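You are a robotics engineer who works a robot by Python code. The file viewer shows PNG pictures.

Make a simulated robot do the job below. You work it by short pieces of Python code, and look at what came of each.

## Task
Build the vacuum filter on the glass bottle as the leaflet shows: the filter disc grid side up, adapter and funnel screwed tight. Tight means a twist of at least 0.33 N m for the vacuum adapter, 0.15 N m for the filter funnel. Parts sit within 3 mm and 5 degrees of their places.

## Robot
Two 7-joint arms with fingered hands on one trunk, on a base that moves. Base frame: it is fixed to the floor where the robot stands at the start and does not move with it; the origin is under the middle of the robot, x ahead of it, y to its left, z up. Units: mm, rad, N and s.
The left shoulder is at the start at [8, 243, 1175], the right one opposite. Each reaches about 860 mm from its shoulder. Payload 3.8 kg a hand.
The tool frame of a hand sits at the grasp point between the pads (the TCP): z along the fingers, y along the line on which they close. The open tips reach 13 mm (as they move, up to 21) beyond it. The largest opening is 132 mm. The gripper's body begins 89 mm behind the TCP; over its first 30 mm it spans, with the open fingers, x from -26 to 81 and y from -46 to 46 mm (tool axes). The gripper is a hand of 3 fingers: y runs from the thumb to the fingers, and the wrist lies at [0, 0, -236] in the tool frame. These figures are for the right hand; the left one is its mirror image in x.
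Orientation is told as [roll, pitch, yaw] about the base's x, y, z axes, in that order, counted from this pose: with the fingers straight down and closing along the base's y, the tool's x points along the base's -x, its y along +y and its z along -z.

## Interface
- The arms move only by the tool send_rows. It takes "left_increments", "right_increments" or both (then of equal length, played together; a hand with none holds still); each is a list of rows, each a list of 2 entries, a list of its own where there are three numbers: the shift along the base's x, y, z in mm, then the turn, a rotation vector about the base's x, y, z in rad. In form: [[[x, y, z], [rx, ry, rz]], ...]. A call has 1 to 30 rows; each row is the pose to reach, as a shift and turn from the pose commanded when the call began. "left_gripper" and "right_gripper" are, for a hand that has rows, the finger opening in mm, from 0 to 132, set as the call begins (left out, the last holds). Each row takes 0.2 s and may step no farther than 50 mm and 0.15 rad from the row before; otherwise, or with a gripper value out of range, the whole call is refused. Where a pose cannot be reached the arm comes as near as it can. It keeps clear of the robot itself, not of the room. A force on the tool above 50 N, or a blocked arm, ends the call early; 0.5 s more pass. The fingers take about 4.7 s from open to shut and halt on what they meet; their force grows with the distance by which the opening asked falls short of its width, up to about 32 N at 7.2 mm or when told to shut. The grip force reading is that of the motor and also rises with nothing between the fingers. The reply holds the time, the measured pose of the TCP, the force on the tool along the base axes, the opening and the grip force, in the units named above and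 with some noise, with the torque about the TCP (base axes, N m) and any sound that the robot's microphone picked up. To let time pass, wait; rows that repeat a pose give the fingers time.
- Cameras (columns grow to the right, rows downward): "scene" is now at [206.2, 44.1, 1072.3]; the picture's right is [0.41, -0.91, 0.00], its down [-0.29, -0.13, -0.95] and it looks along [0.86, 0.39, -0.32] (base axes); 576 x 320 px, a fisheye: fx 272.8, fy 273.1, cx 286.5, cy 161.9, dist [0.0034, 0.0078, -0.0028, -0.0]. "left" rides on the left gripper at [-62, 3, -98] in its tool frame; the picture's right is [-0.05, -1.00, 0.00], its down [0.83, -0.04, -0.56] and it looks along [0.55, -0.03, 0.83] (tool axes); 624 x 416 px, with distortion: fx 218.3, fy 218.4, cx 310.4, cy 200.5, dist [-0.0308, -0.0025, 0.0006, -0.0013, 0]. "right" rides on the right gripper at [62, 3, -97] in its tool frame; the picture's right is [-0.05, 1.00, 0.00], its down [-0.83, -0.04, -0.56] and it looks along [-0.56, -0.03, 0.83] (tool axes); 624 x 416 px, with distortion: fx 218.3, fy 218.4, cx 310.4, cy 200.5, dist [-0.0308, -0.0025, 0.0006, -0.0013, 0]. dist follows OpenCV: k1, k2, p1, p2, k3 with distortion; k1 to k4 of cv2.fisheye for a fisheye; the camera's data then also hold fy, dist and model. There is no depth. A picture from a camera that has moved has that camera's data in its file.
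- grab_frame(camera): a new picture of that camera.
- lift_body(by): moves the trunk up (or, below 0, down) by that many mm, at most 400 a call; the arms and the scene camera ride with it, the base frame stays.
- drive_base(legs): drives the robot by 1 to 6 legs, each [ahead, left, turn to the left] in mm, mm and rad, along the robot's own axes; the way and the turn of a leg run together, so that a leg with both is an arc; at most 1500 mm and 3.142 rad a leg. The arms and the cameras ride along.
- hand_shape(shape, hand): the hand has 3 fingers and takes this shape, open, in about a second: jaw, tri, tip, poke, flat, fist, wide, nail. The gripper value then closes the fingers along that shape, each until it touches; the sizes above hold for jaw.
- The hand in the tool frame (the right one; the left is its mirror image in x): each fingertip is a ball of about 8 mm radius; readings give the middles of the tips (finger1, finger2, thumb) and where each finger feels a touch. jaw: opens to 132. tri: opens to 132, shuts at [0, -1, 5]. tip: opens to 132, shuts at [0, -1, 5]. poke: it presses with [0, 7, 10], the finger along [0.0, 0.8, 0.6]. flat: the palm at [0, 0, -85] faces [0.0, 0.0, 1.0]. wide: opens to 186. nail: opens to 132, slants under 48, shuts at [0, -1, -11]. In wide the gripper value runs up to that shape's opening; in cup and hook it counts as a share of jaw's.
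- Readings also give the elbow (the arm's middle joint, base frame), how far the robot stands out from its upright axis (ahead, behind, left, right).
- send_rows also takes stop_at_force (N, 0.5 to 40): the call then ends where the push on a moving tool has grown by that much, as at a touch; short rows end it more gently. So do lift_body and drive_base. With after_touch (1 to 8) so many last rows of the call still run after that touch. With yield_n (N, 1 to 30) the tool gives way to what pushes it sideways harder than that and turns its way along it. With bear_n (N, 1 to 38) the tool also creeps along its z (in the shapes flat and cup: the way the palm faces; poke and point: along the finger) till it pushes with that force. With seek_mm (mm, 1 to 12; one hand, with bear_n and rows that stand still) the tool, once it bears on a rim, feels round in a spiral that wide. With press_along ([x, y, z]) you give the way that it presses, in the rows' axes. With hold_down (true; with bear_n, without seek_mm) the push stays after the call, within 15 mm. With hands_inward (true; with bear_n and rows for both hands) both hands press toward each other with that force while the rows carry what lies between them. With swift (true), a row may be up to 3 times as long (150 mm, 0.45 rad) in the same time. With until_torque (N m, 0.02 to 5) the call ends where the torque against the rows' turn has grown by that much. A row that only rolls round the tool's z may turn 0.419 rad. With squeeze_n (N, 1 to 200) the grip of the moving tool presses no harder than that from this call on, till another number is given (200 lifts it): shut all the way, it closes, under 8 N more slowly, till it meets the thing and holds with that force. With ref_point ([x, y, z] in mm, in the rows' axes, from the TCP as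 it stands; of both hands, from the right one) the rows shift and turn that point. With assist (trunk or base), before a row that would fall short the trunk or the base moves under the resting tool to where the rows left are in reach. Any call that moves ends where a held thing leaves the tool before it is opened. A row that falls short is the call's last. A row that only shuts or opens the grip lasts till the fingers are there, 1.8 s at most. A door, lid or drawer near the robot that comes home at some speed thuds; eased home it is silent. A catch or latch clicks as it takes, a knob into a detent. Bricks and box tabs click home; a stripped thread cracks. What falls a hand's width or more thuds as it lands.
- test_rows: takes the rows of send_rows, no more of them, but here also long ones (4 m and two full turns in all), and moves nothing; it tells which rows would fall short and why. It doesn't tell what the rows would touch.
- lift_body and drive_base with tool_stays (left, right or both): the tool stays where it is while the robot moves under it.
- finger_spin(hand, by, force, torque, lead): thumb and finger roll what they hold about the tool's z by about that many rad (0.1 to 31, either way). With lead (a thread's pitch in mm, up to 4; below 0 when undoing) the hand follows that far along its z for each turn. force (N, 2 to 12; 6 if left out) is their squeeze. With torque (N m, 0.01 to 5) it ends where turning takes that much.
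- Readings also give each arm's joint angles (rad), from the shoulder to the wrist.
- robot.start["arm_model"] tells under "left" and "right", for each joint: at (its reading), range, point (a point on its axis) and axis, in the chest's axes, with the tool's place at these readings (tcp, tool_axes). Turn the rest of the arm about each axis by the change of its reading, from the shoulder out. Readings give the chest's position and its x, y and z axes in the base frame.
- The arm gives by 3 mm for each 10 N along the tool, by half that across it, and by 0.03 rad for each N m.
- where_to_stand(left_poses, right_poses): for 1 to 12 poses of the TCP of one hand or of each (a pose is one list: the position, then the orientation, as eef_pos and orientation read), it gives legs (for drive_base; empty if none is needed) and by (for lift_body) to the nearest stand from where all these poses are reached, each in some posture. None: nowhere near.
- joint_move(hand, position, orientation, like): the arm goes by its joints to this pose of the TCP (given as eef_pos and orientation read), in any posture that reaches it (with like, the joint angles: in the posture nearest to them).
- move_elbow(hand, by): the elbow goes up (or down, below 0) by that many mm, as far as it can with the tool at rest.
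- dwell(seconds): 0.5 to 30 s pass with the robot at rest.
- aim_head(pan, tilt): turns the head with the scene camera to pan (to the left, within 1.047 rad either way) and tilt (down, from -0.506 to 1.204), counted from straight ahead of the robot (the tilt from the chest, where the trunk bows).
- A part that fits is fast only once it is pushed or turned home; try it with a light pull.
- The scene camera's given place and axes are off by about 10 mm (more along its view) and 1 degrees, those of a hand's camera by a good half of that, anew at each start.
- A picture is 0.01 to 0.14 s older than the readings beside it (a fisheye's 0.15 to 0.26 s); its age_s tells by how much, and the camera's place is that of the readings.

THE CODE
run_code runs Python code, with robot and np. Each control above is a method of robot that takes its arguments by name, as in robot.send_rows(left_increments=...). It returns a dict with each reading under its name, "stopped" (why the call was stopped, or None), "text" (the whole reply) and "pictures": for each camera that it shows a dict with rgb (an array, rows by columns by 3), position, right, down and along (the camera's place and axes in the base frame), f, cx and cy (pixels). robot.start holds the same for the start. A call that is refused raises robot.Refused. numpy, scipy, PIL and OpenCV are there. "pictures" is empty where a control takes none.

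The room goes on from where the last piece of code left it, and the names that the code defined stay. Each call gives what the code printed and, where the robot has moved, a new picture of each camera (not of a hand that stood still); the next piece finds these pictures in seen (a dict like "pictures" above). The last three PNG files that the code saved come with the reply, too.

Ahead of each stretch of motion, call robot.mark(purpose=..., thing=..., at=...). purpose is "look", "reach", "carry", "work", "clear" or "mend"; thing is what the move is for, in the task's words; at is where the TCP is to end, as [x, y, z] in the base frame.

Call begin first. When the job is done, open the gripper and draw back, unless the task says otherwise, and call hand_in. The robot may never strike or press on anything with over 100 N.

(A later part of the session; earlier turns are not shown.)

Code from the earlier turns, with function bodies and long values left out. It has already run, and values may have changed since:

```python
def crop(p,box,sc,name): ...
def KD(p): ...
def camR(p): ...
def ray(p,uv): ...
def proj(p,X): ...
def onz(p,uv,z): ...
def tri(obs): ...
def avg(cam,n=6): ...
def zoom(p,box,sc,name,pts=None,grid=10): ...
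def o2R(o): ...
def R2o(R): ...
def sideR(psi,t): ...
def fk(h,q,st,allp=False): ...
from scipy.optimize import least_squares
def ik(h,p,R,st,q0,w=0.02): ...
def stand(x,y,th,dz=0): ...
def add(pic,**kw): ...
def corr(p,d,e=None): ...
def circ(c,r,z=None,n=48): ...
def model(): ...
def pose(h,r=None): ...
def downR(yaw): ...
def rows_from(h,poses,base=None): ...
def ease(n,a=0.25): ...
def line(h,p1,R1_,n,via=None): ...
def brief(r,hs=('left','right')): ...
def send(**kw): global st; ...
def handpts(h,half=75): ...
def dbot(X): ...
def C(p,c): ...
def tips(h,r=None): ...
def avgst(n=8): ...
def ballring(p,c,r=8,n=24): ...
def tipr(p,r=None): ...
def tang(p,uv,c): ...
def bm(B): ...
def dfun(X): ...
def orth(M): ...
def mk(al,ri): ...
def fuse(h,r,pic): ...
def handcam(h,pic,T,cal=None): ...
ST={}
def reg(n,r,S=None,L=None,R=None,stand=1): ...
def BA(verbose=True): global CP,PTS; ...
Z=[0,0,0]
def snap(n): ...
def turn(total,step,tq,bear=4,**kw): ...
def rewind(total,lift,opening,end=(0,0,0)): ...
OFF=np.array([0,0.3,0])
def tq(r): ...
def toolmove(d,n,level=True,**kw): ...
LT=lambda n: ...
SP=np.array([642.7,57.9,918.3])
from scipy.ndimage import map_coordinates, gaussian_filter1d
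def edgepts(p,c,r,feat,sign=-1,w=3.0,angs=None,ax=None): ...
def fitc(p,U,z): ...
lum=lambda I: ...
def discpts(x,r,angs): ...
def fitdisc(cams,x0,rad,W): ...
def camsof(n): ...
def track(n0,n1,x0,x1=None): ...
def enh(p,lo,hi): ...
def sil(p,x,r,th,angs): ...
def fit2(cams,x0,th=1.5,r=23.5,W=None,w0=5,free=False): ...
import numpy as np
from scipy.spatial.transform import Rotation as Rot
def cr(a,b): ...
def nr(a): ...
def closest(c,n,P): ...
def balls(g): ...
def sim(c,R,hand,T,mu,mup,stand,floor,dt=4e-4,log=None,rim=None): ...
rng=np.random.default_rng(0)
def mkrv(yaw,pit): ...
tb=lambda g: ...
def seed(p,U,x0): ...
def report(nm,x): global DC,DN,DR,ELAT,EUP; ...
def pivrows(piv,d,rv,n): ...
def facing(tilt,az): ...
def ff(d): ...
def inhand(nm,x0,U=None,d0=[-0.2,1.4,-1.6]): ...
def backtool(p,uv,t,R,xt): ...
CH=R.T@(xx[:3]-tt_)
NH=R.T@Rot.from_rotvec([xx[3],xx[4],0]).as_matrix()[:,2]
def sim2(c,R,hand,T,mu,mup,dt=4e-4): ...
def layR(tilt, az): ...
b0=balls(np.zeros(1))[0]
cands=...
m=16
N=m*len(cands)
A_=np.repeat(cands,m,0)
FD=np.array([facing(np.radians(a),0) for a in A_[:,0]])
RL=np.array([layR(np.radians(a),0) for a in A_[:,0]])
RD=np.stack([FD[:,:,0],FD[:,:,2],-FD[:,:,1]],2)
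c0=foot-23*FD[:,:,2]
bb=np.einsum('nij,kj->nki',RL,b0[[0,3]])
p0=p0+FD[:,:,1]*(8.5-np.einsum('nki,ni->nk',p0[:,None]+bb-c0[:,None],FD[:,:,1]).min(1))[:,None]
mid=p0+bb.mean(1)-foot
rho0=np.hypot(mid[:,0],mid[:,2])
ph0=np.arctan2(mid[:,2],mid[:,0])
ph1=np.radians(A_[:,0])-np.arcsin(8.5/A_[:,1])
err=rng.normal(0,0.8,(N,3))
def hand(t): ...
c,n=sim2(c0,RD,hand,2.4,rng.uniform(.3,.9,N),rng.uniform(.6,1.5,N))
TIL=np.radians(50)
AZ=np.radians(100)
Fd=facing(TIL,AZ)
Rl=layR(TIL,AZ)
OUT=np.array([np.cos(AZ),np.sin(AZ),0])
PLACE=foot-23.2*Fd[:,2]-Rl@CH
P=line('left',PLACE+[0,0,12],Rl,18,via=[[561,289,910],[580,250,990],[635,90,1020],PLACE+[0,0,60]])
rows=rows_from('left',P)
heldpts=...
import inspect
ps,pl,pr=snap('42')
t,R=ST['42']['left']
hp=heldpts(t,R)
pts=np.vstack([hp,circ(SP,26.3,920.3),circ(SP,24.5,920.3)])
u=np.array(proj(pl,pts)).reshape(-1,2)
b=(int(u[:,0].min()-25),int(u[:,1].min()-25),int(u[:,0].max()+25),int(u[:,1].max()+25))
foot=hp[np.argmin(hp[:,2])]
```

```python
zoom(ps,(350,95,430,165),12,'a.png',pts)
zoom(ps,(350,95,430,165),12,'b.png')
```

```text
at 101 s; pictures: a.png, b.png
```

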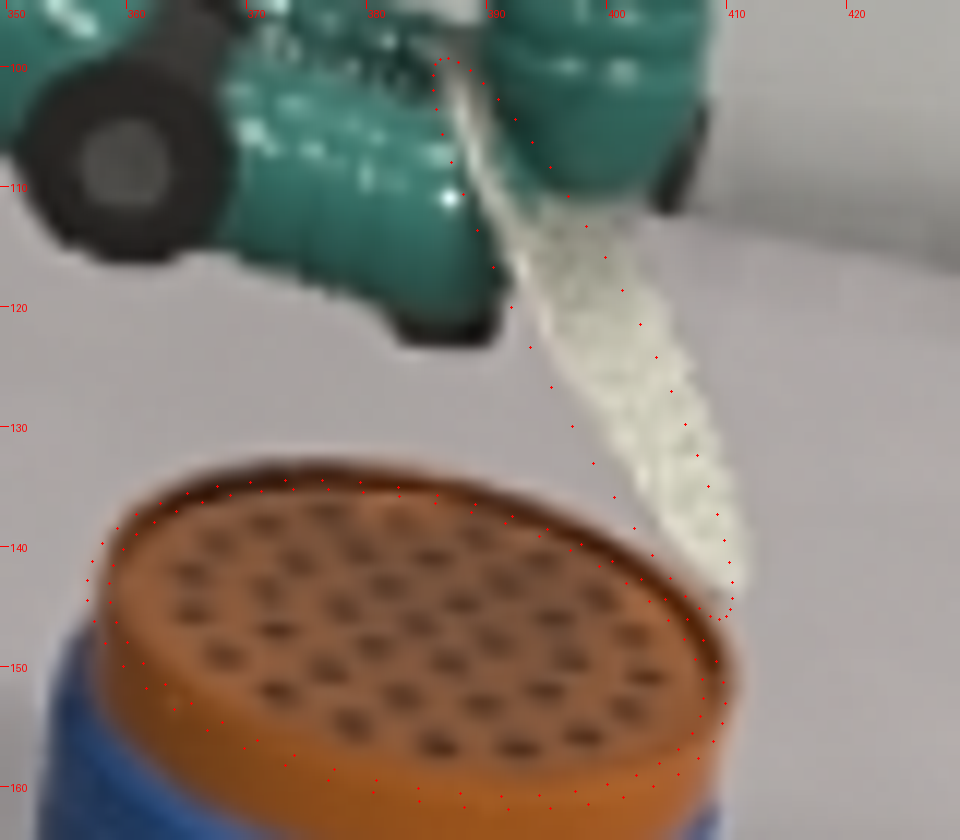

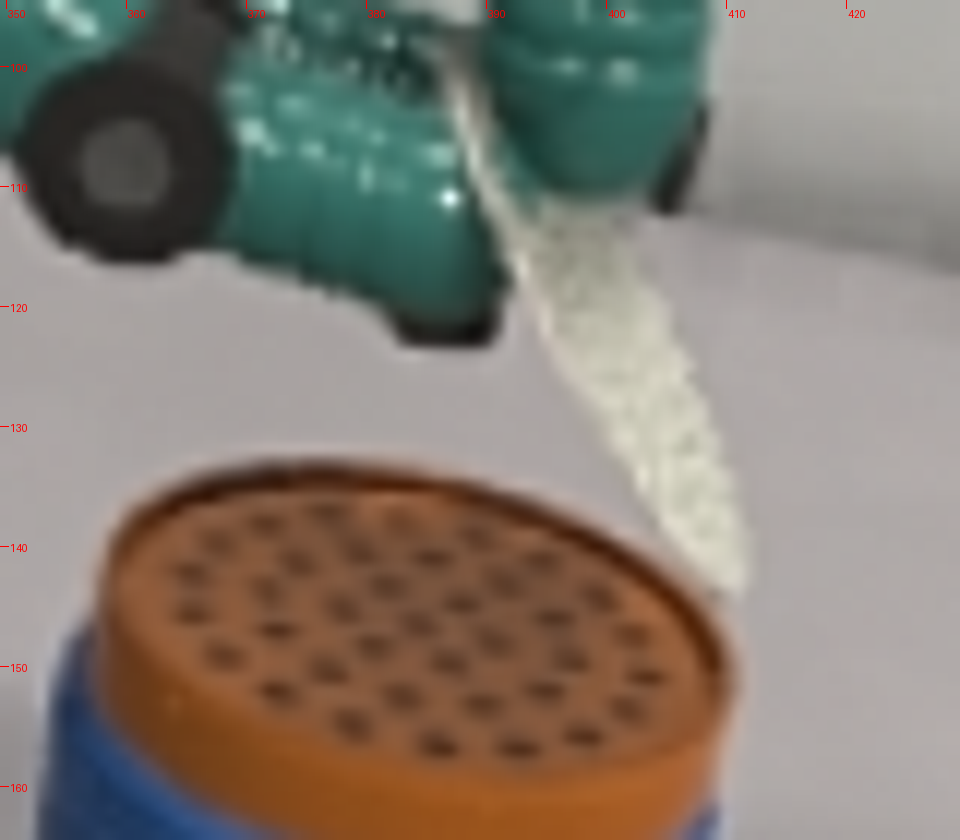

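```python
from scipy.ndimage import gaussian_filter
def blob(p,u0,sg=1.2):
    F=gaussian_filter(p['rgb'][...,0].astype(float),sg)-gaussian_filter(p['rgb'][...,0].astype(float),sg*2.2)
    from scipy.optimize import minimize
    f=minimize(lambda u:map_coordinates(F,[[u[1]],[u[0]]],order=3)[0],u0,method='Nelder-Mead',options=dict(initial_simplex=np.array(u0)+np.array([[0,0],[.5,0],[0,.5]])))
    return f.x
o=np.array([blob(pl,u) for u in [(253,144.3),(260,136.5),(269.3,132),(278.7,130.8),(287,133),(293.3,138.7)]])
i_=np.array([blob(pl,u) for u in [(265.3,144.6),(274.3,140.7),(283,142)]])
Xo=onz(pl,o,918.3);Xi=onz(pl,i_,918.3)
for X in (Xo,Xi):
    d=X[:,:2]-SP[:2];print(np.hypot(*d.T),np.degrees(np.arctan2(d[:,1],d[:,0])),np.linalg.norm(np.diff(X,axis=0),axis=1))
sc=lambda X,Y:(350+X/12-.5,95+Y/12-.5)
so=np.array([blob(ps,sc(*u),0.8) for u in [(190,573),(192,613),(223,657),(280,692),(353,723),(437,745),(517,748),(583,737),(628,710),(645,678),(632,635),(596,597),(543,562),(475,535),(326,513),(262,523),(217,542)]])
Xs=onz(ps,so,918.3+1.8)
f=least_squares(lambda x:np.hypot(Xs[:,0]-x[0],Xs[:,1]-x[1])-x[2],[642,58,19],loss='cauchy',f_scale=.3);print(f.x,f.fun)
d=Xs[:,:2]-f.x[:2];print(np.degrees(np.diff(np.unwrap(np.arctan2(d[:,1],d[:,0])))))
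```

```text
[18.674 19.154 19.474 19.816 20.107 20.157] [ 53.492  33.803  14.346  -4.793 -23.614 -42.782] [6.485 6.535 6.541 6.534 6.704]
[12.836 13.385 13.754] [ 31.705   3.403 -24.729] [6.433 6.605]
[644.21   57.348  18.816] [ 0.211  0.112  0.02  -0.251 -0.067  0.154 -0.029 -0.037 -0.039  0.177
 -0.055  0.028 -0.127  0.159 -0.015 -0.253 -0.027]
[20.716 20.45  19.135 20.739 20.686 20.01  20.172 20.457 19.661 20.15
 19.042 20.836 19.484 39.482 20.563 19.617]
at 101 s; pictures: none, as the robot has not moved
```

```python
def ringfit(pl,o,i_):
    def res(x):
        ao=x[3]-np.radians(20)*np.arange(len(o));ai=x[4]-np.radians(30)*np.arange(len(i_))
        P=np.vstack([x[:3]+18.8*np.c_[np.cos(ao),np.sin(ao),0*ao],x[:3]+12.53*np.c_[np.cos(ai),np.sin(ai),0*ai]])
        return np.r_[(np.array(proj(pl,P))-np.vstack([o,i_])).ravel(),(x[2]-918.3)*0.1]
    return least_squares(res,[*SP,.95,.55])
f=ringfit(pl,o,i_);print(f.x,f.fun.round(2))
print('foot rel plate (left cam)',foot-f.x[:3],(foot-f.x[:3])@OUT,(foot-f.x[:3])@np.cross([0,0,1],OUT))
cen=hp.mean(0);print('centre',cen)
# disc in the scene picture
x0=np.r_[cen,Rot.align_vectors([R@NH],[[0,0,1]])[0].as_rotvec()[:2]]
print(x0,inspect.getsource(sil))
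```

```text
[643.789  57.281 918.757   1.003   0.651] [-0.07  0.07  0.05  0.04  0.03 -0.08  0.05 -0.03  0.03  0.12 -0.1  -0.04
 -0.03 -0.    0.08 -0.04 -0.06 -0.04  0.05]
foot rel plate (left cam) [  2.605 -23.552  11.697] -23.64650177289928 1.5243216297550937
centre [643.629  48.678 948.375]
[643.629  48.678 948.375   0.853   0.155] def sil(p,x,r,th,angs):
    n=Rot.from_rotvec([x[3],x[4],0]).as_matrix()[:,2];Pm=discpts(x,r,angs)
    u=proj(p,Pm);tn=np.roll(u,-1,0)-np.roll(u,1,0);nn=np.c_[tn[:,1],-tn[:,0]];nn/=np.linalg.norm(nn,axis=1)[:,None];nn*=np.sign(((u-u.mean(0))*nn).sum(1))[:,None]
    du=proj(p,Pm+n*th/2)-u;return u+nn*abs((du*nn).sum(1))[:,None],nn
at 101 s; pictures: none, as the robot has not moved
```

```python
d=np.array([1.25,2.3,-11.2])
robot.mark(purpose='carry',thing='filter disc',at=(t+d).round(1).tolist())
kk=ease(6);kx=np.clip(np.array(kk)*1.8,0,1)
r=send(left_increments=[[[d[0]*a,d[1]*a,d[2]*b],Z] for a,b in zip(kx,kk)])
brief(r,('left',))
ps,pl,pr=snap('43')
t,R=ST['43']['left'];hp=heldpts(t,R)
pts=np.vstack([hp,circ(SP,26.3,920.3),circ(SP,24.5,920.3)])
zoom(ps,(350,95,430,165),12,'a.png',pts)
zoom(ps,(350,95,430,165),12,'b.png')
zoom(pl,(215,95,345,235),6,'c.png',pts)
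```

```text
stopped: None t 102.5
   left_eef_pos: [646.3, 63.8, 952.2]
   left_orientation: [-0.583, -0.026, 0.143]
   left_wrist_force: [0.0, 0.0, 0.2]
   left_torque: [0.02, 0.01, -0.01]
   left_finger_gap: 0.2
   left_grip_force: 7.5
   left_fingertips: [[-11.9, 6.1, 4.6], [11.8, 5.0, 5.0], [0.2, -7.3, 2.9]]
   left_touch: [[-11.8, 1.6, 3.9], [10.8, -1.2, 3.7], [-0.3, -0.9, 3.8]]
   left_joint angles: [1.37, 1.194, -1.234, 2.004, -1.417, 0.892, -0.412]
   left joints allow a turn about the tool's z of: [2.618, -3.491]
fused [645.98   63.721 951.8  ] [642.288  54.933 804.615]
at 103 s; pictures: scene, left, a.png, b.png, c.png
```

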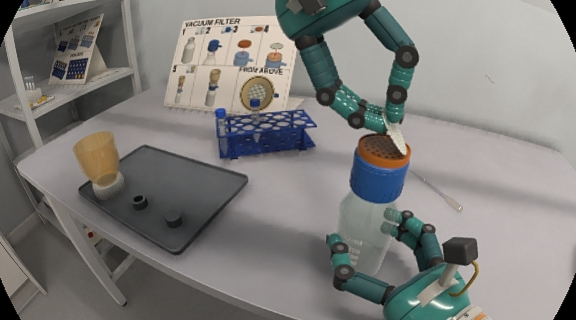

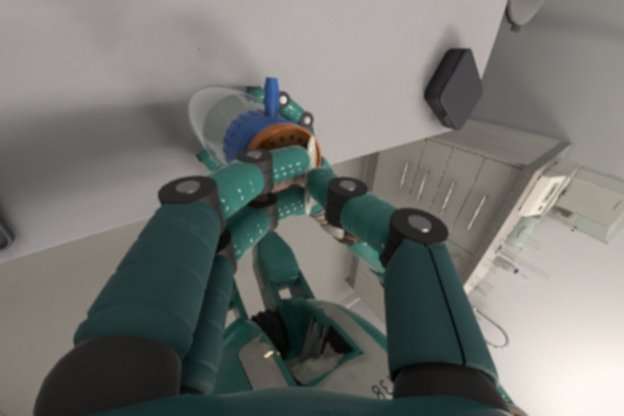

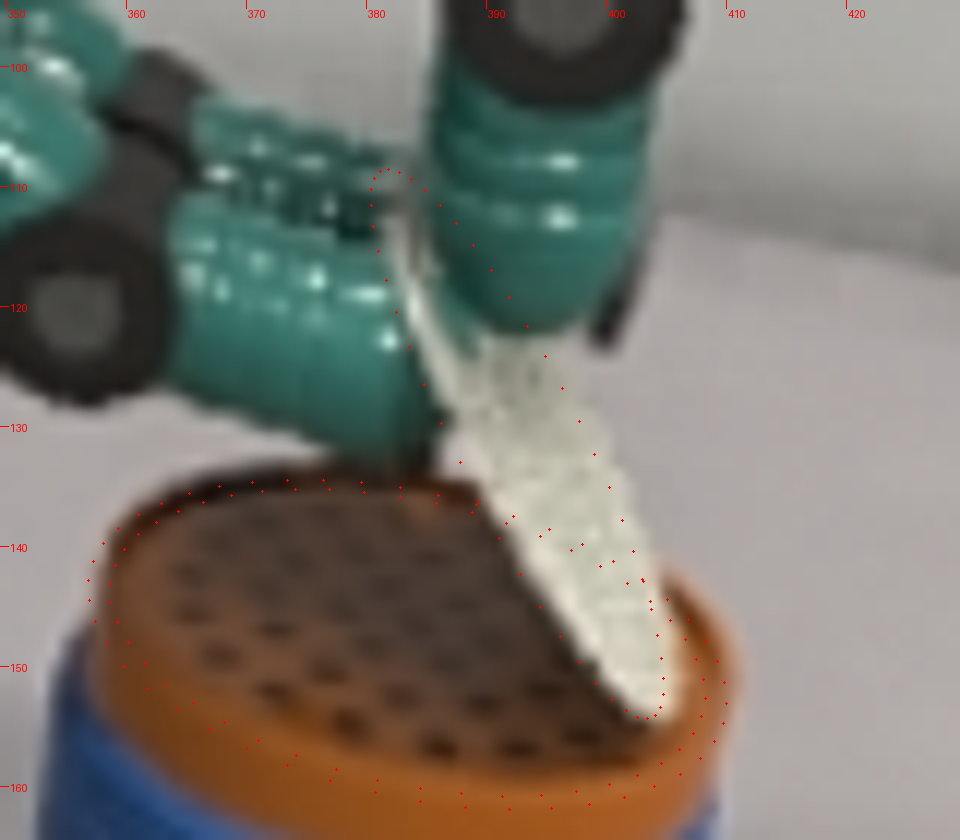

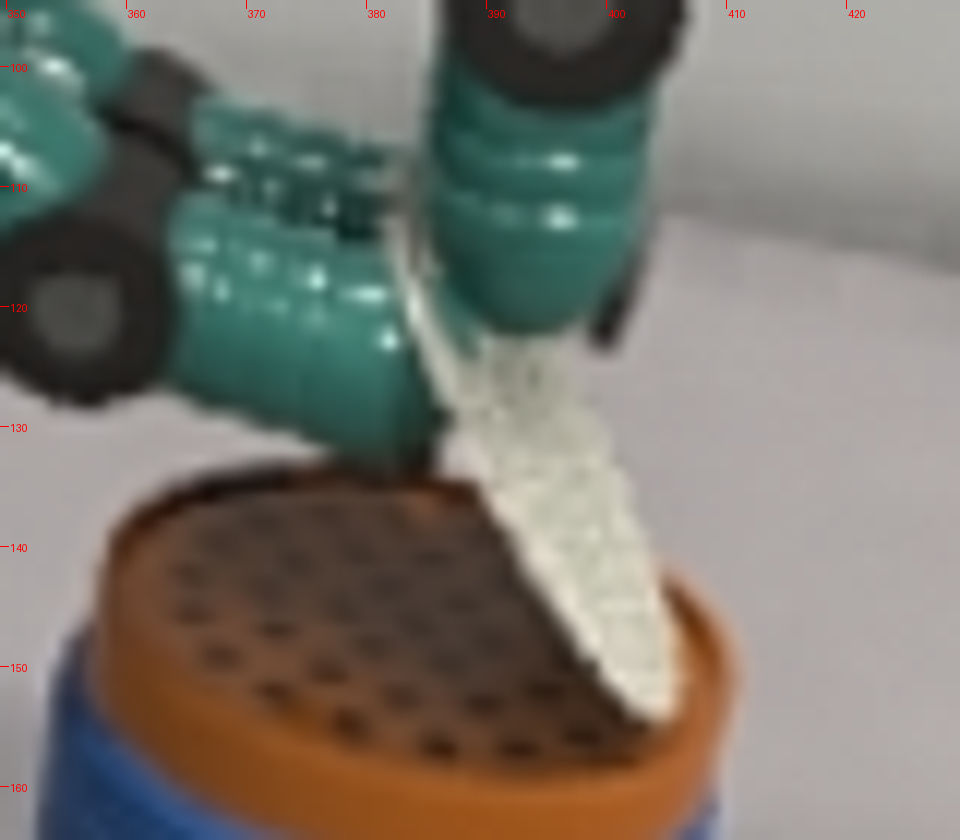

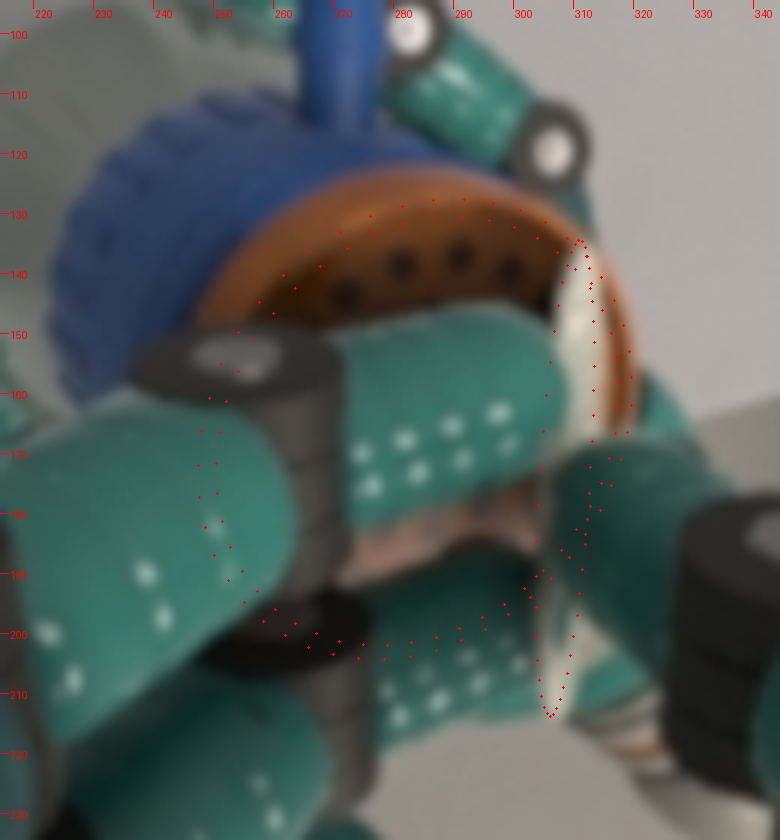

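```python
o=np.array([blob(pl,u) for u in [(272.3,143.5),(281.7,138.7),(291.2,137.3),(299.7,139.5)]])
def res(x):
    ao=1.003-np.radians(20)*np.arange(1,5)-np.radians(0)
    P=x[:3]+18.8*np.c_[np.cos(ao),np.sin(ao),0*ao]
    return np.r_[(np.array(proj(pl,P))-o).ravel(),(x[2]-918.75)*0.2]
f=least_squares(res,[*SP]);print(f.x,f.fun.round(2))
hp=heldpts(t,R,720);foot=hp[np.argmin(hp[:,2])];LAT=np.cross([0,0,1],OUT)
print('foot',foot,(foot-f.x)@OUT,(hp.mean(0)-f.x)@LAT,foot[2]-f.x[2])
# scene: shift of hand & disc between 42 and 43
import cv2
def shift(a,b,box):
    A_=ST[a]['pics']['S']['rgb'].astype(np.float32).mean(2);B_=ST[b]['pics']['S']['rgb'].astype(np.float32).mean(2)
    yy,xx=np.mgrid[box[1]:box[3],box[0]:box[2]]
    g=lambda s:(map_coordinates(B_,[yy+s[1],xx+s[0]],order=3)-A_[yy,xx]).ravel()
    return least_squares(g,box[4:],loss='soft_l1',f_scale=5,diff_step=None).x
print('hand',shift('42','43',(390,68,414,108,-5,11)),'plate',shift('42','43',(350,160,412,185,0.1,0.1)))
t2,R2=ST['42']['left'];k=np.array([0,-25,-15.]);print(np.array(proj(ps,t+R@k))-np.array(proj(ps,t2+R2@k)))
for y in (150,151,152,153): print(y,ps['rgb'][y,402:413].tolist())
```

```text
[644.26   57.869 919.3  ] [-0.   -0.32  0.06  0.19 -0.06  0.24  0.   -0.12  0.11]
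foot [648.027  37.374 919.839] -20.836951395202316 -0.04024340156227036 0.539112004973731
hand [-5.128 12.535] plate [-0.09   0.035]
[-5.707 10.25 ]
150 [[211, 206, 190], [207, 203, 186], [199, 193, 174], [215, 199, 174], [192, 154, 120], [168, 111, 69], [151, 88, 45], [139, 79, 40], [167, 117, 86], [184, 151, 133], [184, 168, 161]]
151 [[222, 216, 200], [220, 215, 198], [217, 212, 193], [223, 207, 184], [205, 168, 136], [177, 122, 81], [156, 94, 52], [146, 86, 47], [164, 113, 83], [178, 145, 127], [184, 166, 160]]
152 [[220, 212, 197], [212, 206, 190], [216, 208, 189], [222, 204, 181], [190, 153, 121], [162, 107, 67], [161, 98, 56], [155, 96, 58], [167, 118, 88], [181, 149, 132], [183, 167, 161]]
153 [[174, 162, 149], [210, 200, 184], [226, 214, 196], [230, 206, 182], [190, 148, 114], [160, 101, 60], [165, 101, 58], [162, 102, 64], [168, 122, 94], [187, 159, 144], [182, 168, 163]]
at 103 s; pictures: none, as the robot has not moved
```

```python
d=-2.0*OUT+np.array([0,0,0.6])
robot.mark(purpose='carry',thing='filter disc',at=(t+d).round(1).tolist())
r=send(left_increments=[[(d*k).tolist(),Z] for k in (0.35,0.8,1)])
brief(r,('left',))
ps,pl,pr=snap('44')
t,R=ST['44']['left'];hp=heldpts(t,R)
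pts=np.vstack([hp,circ(SP,26.3,920.3),circ(SP,24.5,920.3)])
print('hand',shift('43','44',(385,80,408,120,1,0.1)))
for y in (150,151,152,153): print(y,ps['rgb'][y,402:413,2].tolist())
zoom(ps,(350,95,430,165),12,'b.png')
zoom(pl,(215,95,345,235),6,'c.png',pts)
```

```text
stopped: None t 103.3
   left_eef_pos: [646.0, 62.0, 951.0]
   left_orientation: [-0.583, -0.027, 0.14]
   left_wrist_force: [-0.2, 0.3, -0.1]
   left_torque: [-0.01, -0.02, 0.04]
   left_finger_gap: 0.2
   left_grip_force: 8.0
   left_fingertips: [[-12.0, 7.2, 5.3], [11.8, 5.0, 5.0], [0.2, -7.3, 2.9]]
   left_touch: [[-11.9, 1.0, 3.7], [10.6, -1.0, 4.1], [-0.4, -0.9, 5.0]]
   left_joint angles: [1.398, 1.197, -1.262, 2.005, -1.408, 0.876, -0.41]
   left joints allow a turn about the tool's z of: [2.618, -3.491]
fused [645.151  62.333 951.019] [642.145  54.962 804.612]
hand [ 1.331 -0.158]
150 [146, 188, 189, 188, 184, 183, 145, 75, 66, 114, 156]
151 [117, 184, 205, 199, 194, 191, 146, 83, 81, 121, 157]
152 [38, 88, 155, 196, 202, 194, 149, 91, 90, 127, 160]
153 [16, 33, 80, 131, 163, 166, 122, 78, 96, 139, 163]
at 103 s; pictures: scene, b.png, c.png
```

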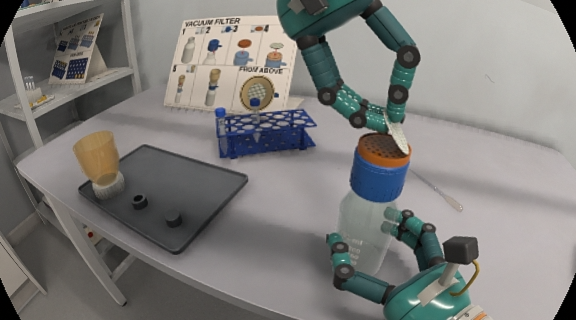

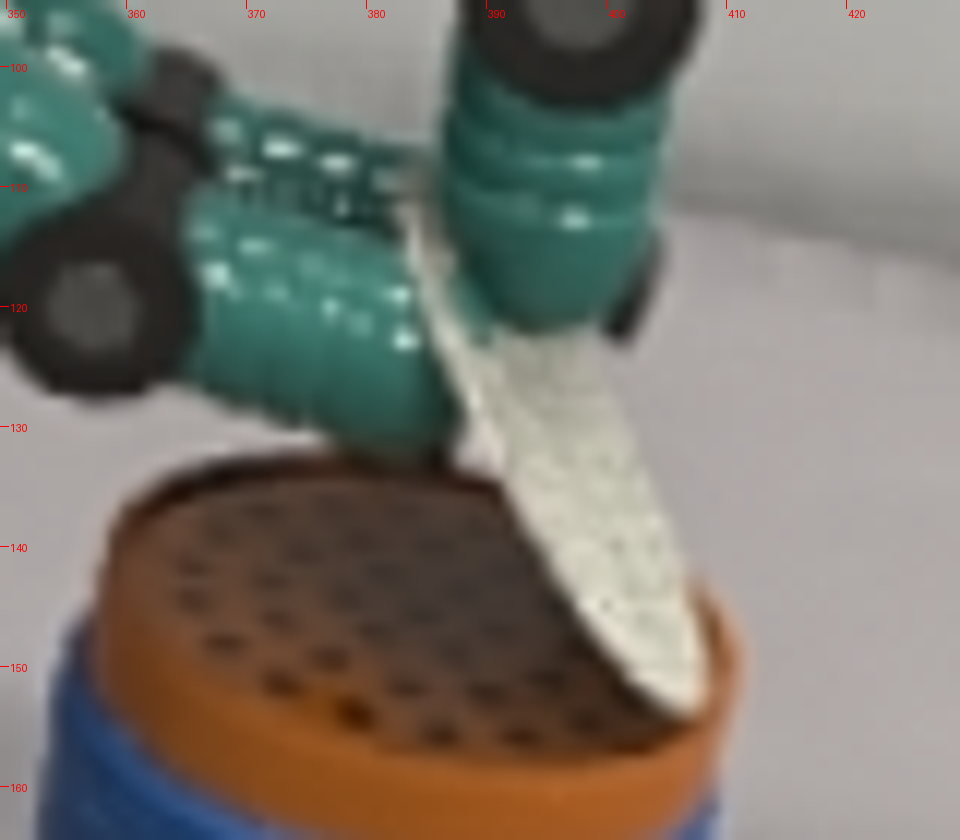

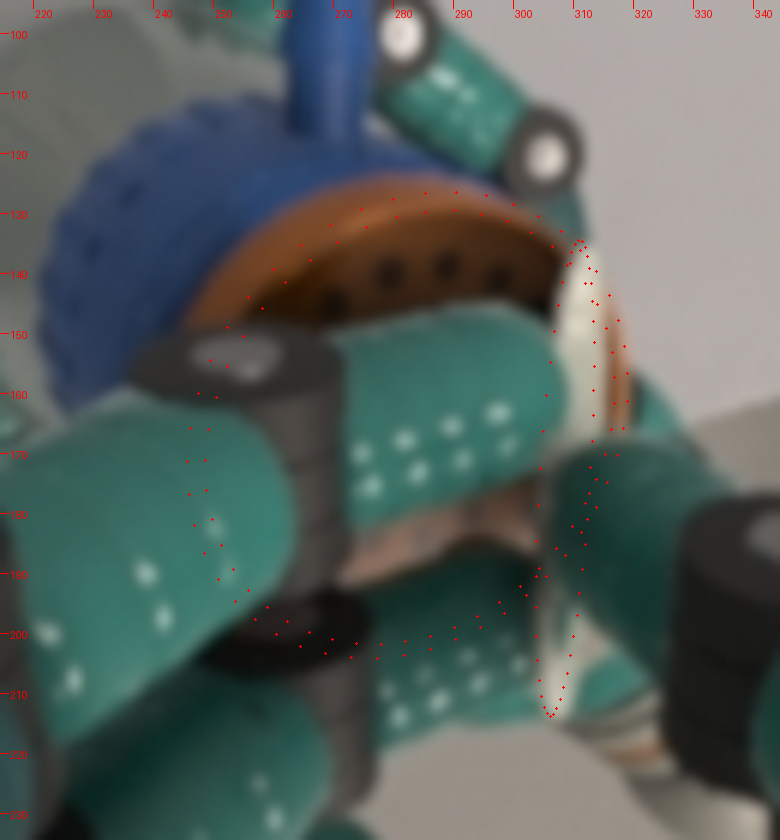

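```python
t,R=ST['44']['left'];UP=np.array([0,0,1.])
b0=R@np.array([0,8,5.]);f0=R@np.array([2.68,-5.0,41.0]);rel=b0-f0
print('start polar',np.hypot(rel@OUT,rel[2]),np.degrees(np.arctan2(rel[2],rel@OUT)),'lat',rel@LAT)
pol=lambda rho,ph:(rho*np.cos(np.radians(ph)),rho*np.sin(np.radians(ph)))
way=[(pol(38.6,37.4),8.7),(pol(40.7,37.2),11.5),(pol(44,38.2),14.3),(pol(46.5,38.7),15),(pol(48.3,35),15),(pol(49.6,30),15),(pol(50.9,25),15),(pol(52.2,20),15),(pol(53.6,16),15),((55.5,14),15),((60.5,14.5),15),((66,18),15),((71,25),15),((74,32),15),((75,35),15)]
REL=[]
for i,((h_,z_),yf) in enumerate(way):
    lat=(rel@LAT)*(1-np.clip((i-0.5)/2.5,0,1)*0.6)
    ball=f0+h_*OUT+z_*UP+lat*LAT
    REL.append(ball-R@np.array([0,yf,5.]))
REL=np.array(REL);print(REL.round(1))
rows=[[p.tolist(),Z] for p in REL]
print(robot.test_rows(left_increments=rows)['text'][:80])
```

```text
start polar 38.244057337122456 36.87678918192754 lat -3.0942654047269222
[[ 0.1 -0.5  0.9]
 [-0.3 -1.2  3.6]
 [-1.1 -1.5  7.7]
 [-2.1 -0.5 10. ]
 [-2.7  2.7  8.6]
 [-3.3  6.1  5.7]
 [-3.8  9.2  2.4]
 [-4.3 12.1 -1.2]
 [-4.7 14.5 -4.3]
 [-5.4 18.4 -5.1]
 [-6.3 23.3 -4.6]
 [-7.3 28.7 -1.1]
 [-8.1 33.7  5.9]
 [-8.6 36.6 12.9]
 [-8.8 37.6 15.9]]
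every row is in reach
left fingertips at the last pose, as now bent (base frame)
at 103 s; pictures: scene
```

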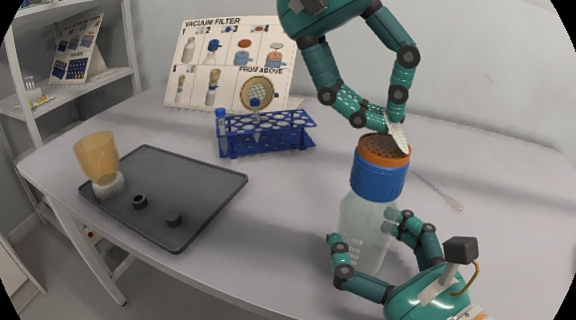

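```python
robot.mark(purpose='carry',thing='filter disc',at=(t+REL[-1]).round(1).tolist())
r=send(left_increments=rows,left_gripper=14)
brief(r,('left',))
ps,pl,pr=snap('45')
pts=np.vstack([circ(SP,26.3,920.3),circ(SP,24.5,920.3)])
zoom(ps,(340,105,430,175),11,'b.png')
u=np.array(proj(pl,pts)).reshape(-1,2)
b=(int(u[:,0].min()-25),int(u[:,1].min()-25),int(u[:,0].max()+25),int(u[:,1].max()+25))
zoom(pl,b,7,'c.png')
```

```text
stopped: None t 106.7
   left_eef_pos: [637.7, 99.5, 967.4]
   left_orientation: [-0.583, -0.027, 0.14]
   left_wrist_force: [0.6, -0.2, 0.1]
   left_torque: [0.01, 0.01, -0.04]
   left_finger_gap: 14.7
   left_grip_force: 0.2
   left_fingertips: [[-12.3, 15.0, 4.4], [11.8, 15.2, 4.7], [0.2, -16.1, 4.4]]
   left_joint angles: [1.365, 1.318, -1.211, 2.046, -1.319, 0.904, -0.504]
   left joints allow a turn about the tool's z of: [2.443, -4.363]
fused [636.748  99.938 967.318] [642.15   54.964 804.617]
at 107 s; pictures: scene, left, b.png, c.png
```

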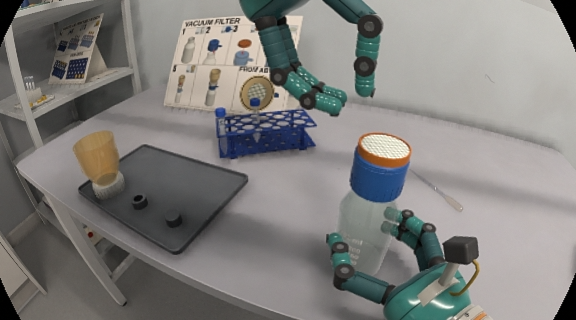

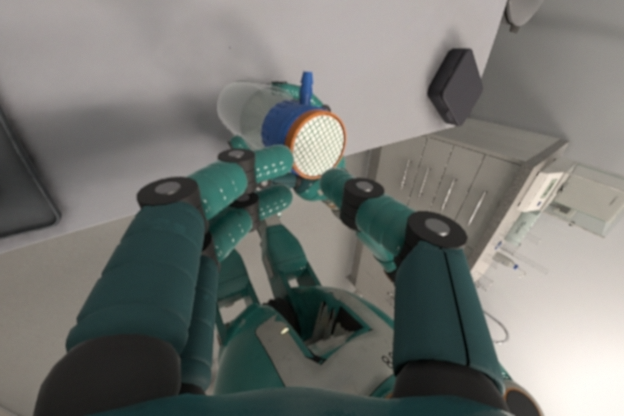

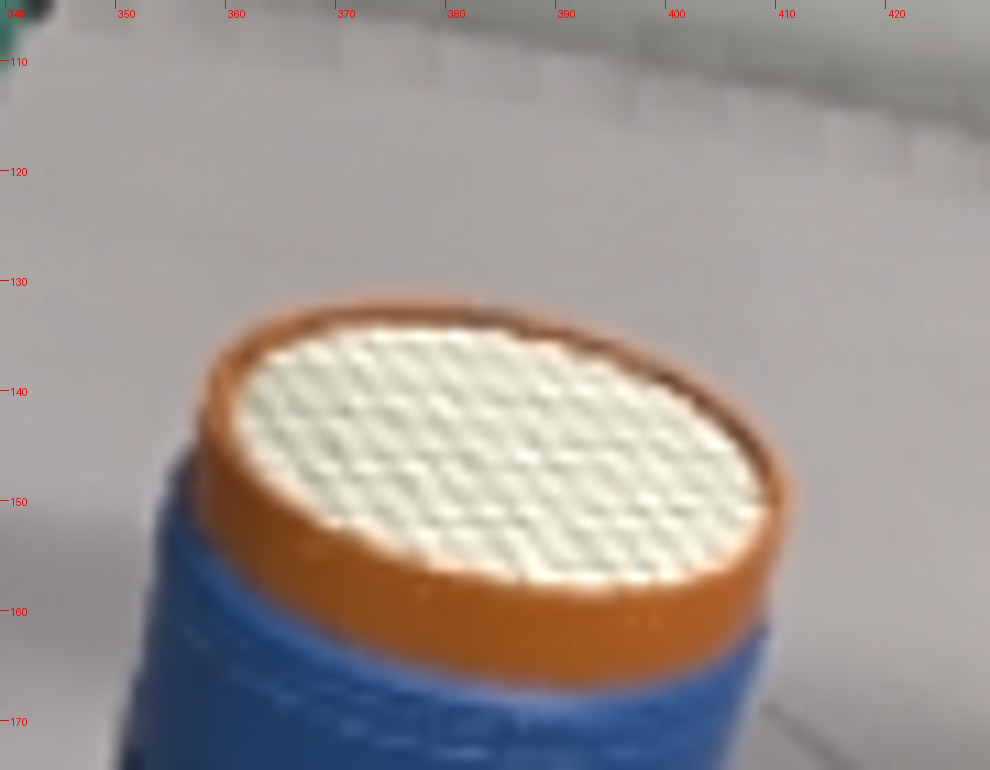

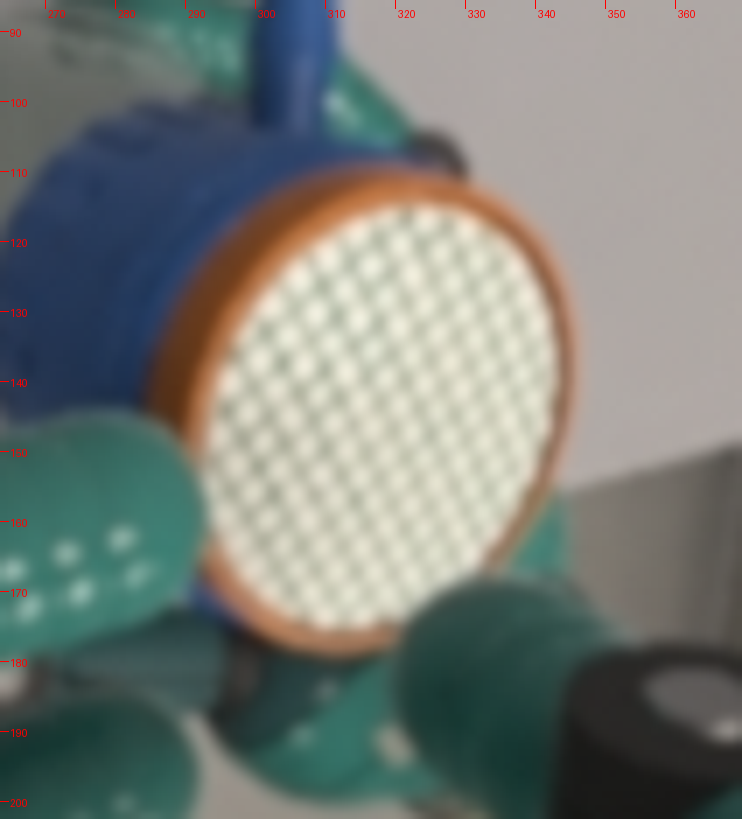

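```python
x,e=fit2([ps,pl],np.r_[SP+[0,0,1],0,0],th=1.3,w0=3);print('disc',x,e)
F=PTS['fun'];print(F)
pts=np.vstack([circ(F,40),circ(F,31.5,754),circ(F,31.5,774)])
zoom(ps,(55,115,145,210),10,'a.png',pts)
zoom(ps,(55,115,145,210),10,'b.png')
zoom(ps,(160,55,300,120),8,'c.png')
```

```text
disc [643.293  58.571 920.833   0.023   0.026   1.252] 0.41652923073153547
[535.931 495.439 856.131]
at 107 s; pictures: a.png, b.png, c.png
```

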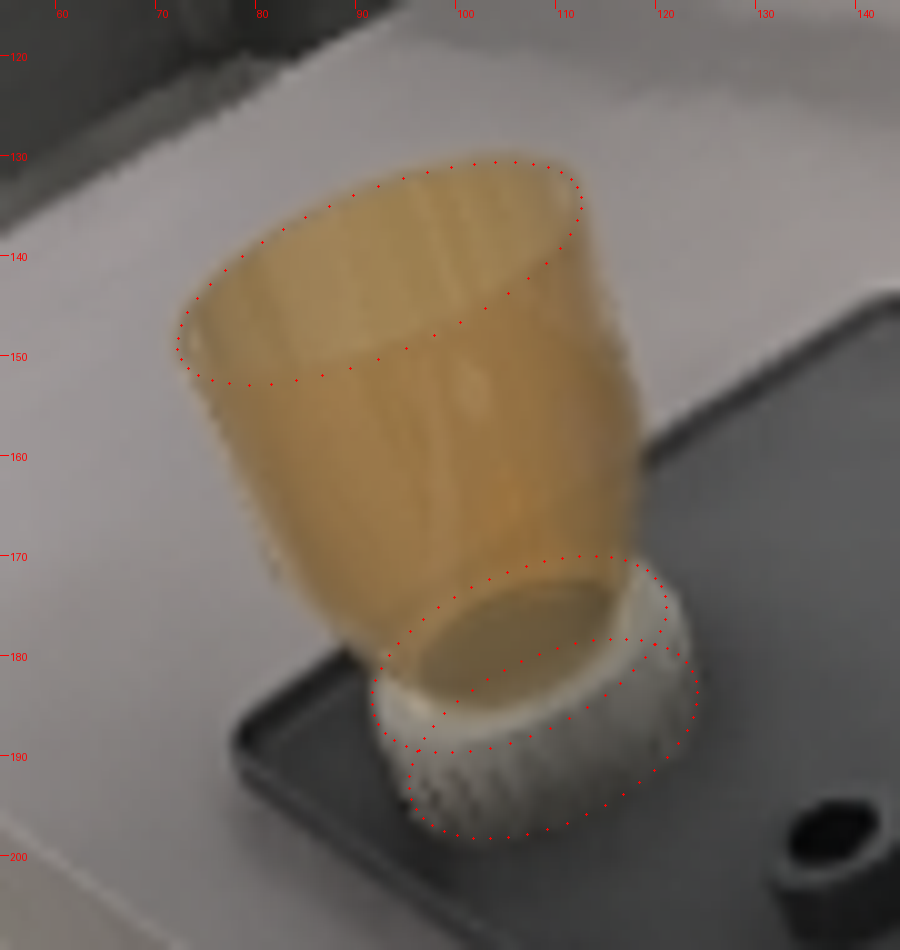

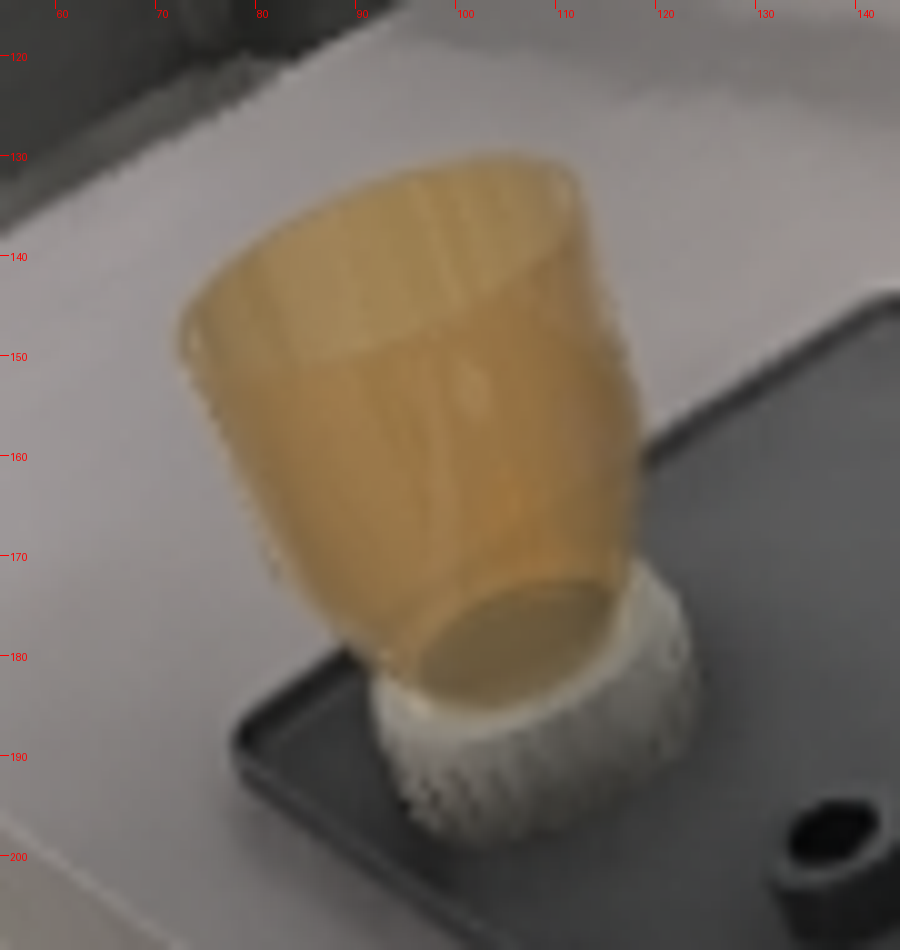

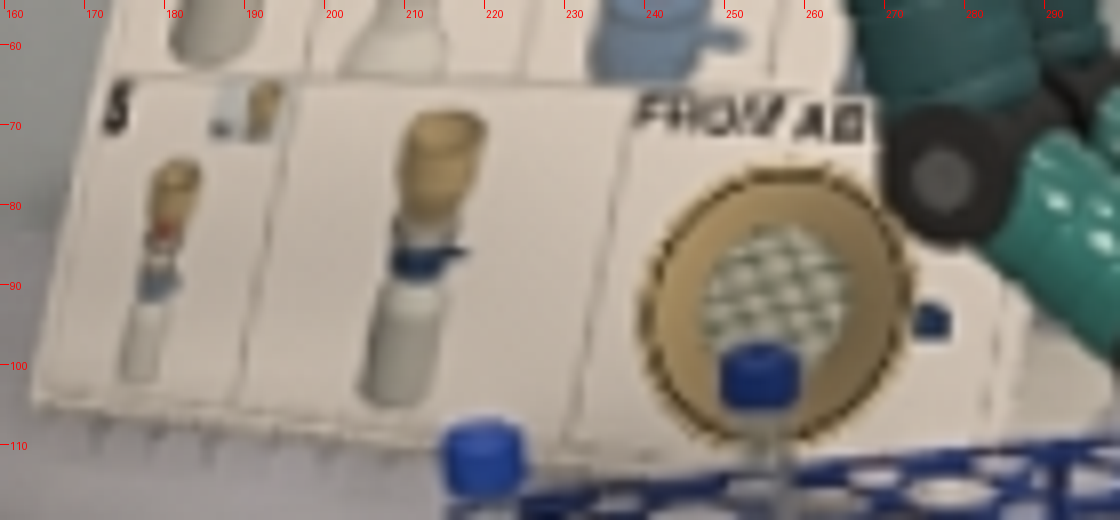

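```python
G=np.array([F[0],F[1],842.])
YG=1.6
poses=[(G+[0,0,70],downR(YG)),(G,downR(YG)),(G+[0,0,100],downR(YG)),(np.array([600,250,1030.]),downR(2.4)),(np.array([643,58,1030.]),downR(3.0)),(np.array([643,58,995.]),downR(3.0))]+[(np.array([643,58,993.]),downR(y)) for y in np.arange(2.5,-2.7,-0.5)]
tr=robot.test_rows(left_increments=rows_from('left',poses));print(tr['text'])
print([ (j['range']) for j in robot.start['arm_model']['left']['joints']] if 'joints' in robot.start['arm_model']['left'] else robot.start['arm_model']['left'])
print(OFF)
```

```text
every row is in reach
left fingertips at the last pose, as now bent (base frame): [[642.0, 38.0, 988.0], [661.0, 53.0, 988.0], [633.0, 70.0, 989.0]]
{'at': [-0.0384, 2.13436, 0.17191, 1.80258, -1.03812, 1.40255, -1.29085], 'range': [[-1.15192, 2.96706], [-0.40143, 2.56563], [-2.56563, 2.56563], [0.03491, 2.51327], [-2.86234, 2.86234], [-2.00713, 2.00713], [-3.00197, 3.00197]], 'point': [[20.0, 173.9, 0.0], [19.2, 242.9, 0.0], [20.2, 324.7, 51.7], [51.7, 513.1, 175.4], [150.4, 511.0, 189.9], [345.1, 455.9, 186.4], [353.7, 455.9, 132.1]], 'axis': [[0.0, -0.9553, -0.2955], [0.9993, 0.0113, -0.0366], [-0.01, -0.8454, -0.534], [0.1346, 0.528, -0.8385], [-0.9621, 0.2723, 0.0171], [0.2728, 0.9611, 0.0434], [-0.1565, -0.0001, 0.9877]], 'slides': [False, False, False, False, False, False, False], 'tcp': [382.1, 455.9, -47.0], 'tool_axes': [[-0.9877, 0.0, -0.1565], [-0.0001, 1.0, 0.0001], [0.1565, 0.0001, -0.9877]]}
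[0.  0.3 0. ]
at 107 s; pictures: scene
```

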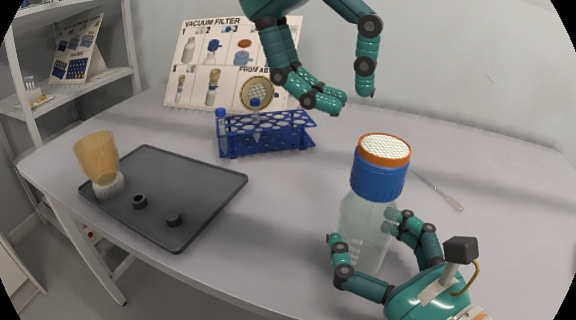

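```python
P1=G+[0,0,45]
robot.mark(purpose='reach',thing='filter funnel',at=G.round(1).tolist())
p0,_=pose('left')
rows=rows_from('left',line('left',P1,downR(YG),18,via=[p0+[-20,130,20],P1+[0,-10,90]]))
print(max(np.linalg.norm(np.diff([r_[0] for r_ in rows],axis=0),axis=1)),max(np.linalg.norm(np.diff([r_[1] for r_ in rows],axis=0),axis=1)))
assert robot.test_rows(left_increments=rows)['text'].startswith('every')
r=send(left_increments=rows,left_gripper=100)
brief(r,('left',))
ps,pl,pr=snap('46')
pts=np.vstack([circ(F,40),circ(F,31.5,754),circ(F,31.5,777)])
zoom(ps,(45,85,155,210),8,'a.png',pts)
u=np.array(proj(pl,pts)).reshape(-1,2)
b=(int(u[:,0].min()-25),int(u[:,1].min()-25),int(u[:,0].max()+25),int(u[:,1].max()+25))
zoom(pl,b,6,'c.png',pts)
```

```text
32.48004786364243 0.11504575529872839
stopped: None t 110.6
   left_eef_pos: [535.5, 494.6, 887.2]
   left_orientation: [0.001, 0.002, 1.604]
   left_wrist_force: [-0.3, 0.3, 0.0]
   left_torque: [-0.02, 0.0, 0.0]
   left_finger_gap: 99.2
   left_grip_force: 0.0
   left_fingertips: [[-11.7, 58.1, 4.4], [12.7, 58.2, 4.2], [0.4, -58.4, 4.4]]
   left_joint angles: [1.031, 1.89, -1.326, 1.866, -1.375, 1.054, 0.236]
   left joints allow a turn about the tool's z of: [3.142, -2.618]
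fused [535.902 495.108 887.078] [642.021  54.965 804.597]
at 111 s; pictures: scene, left, a.png, c.png
```

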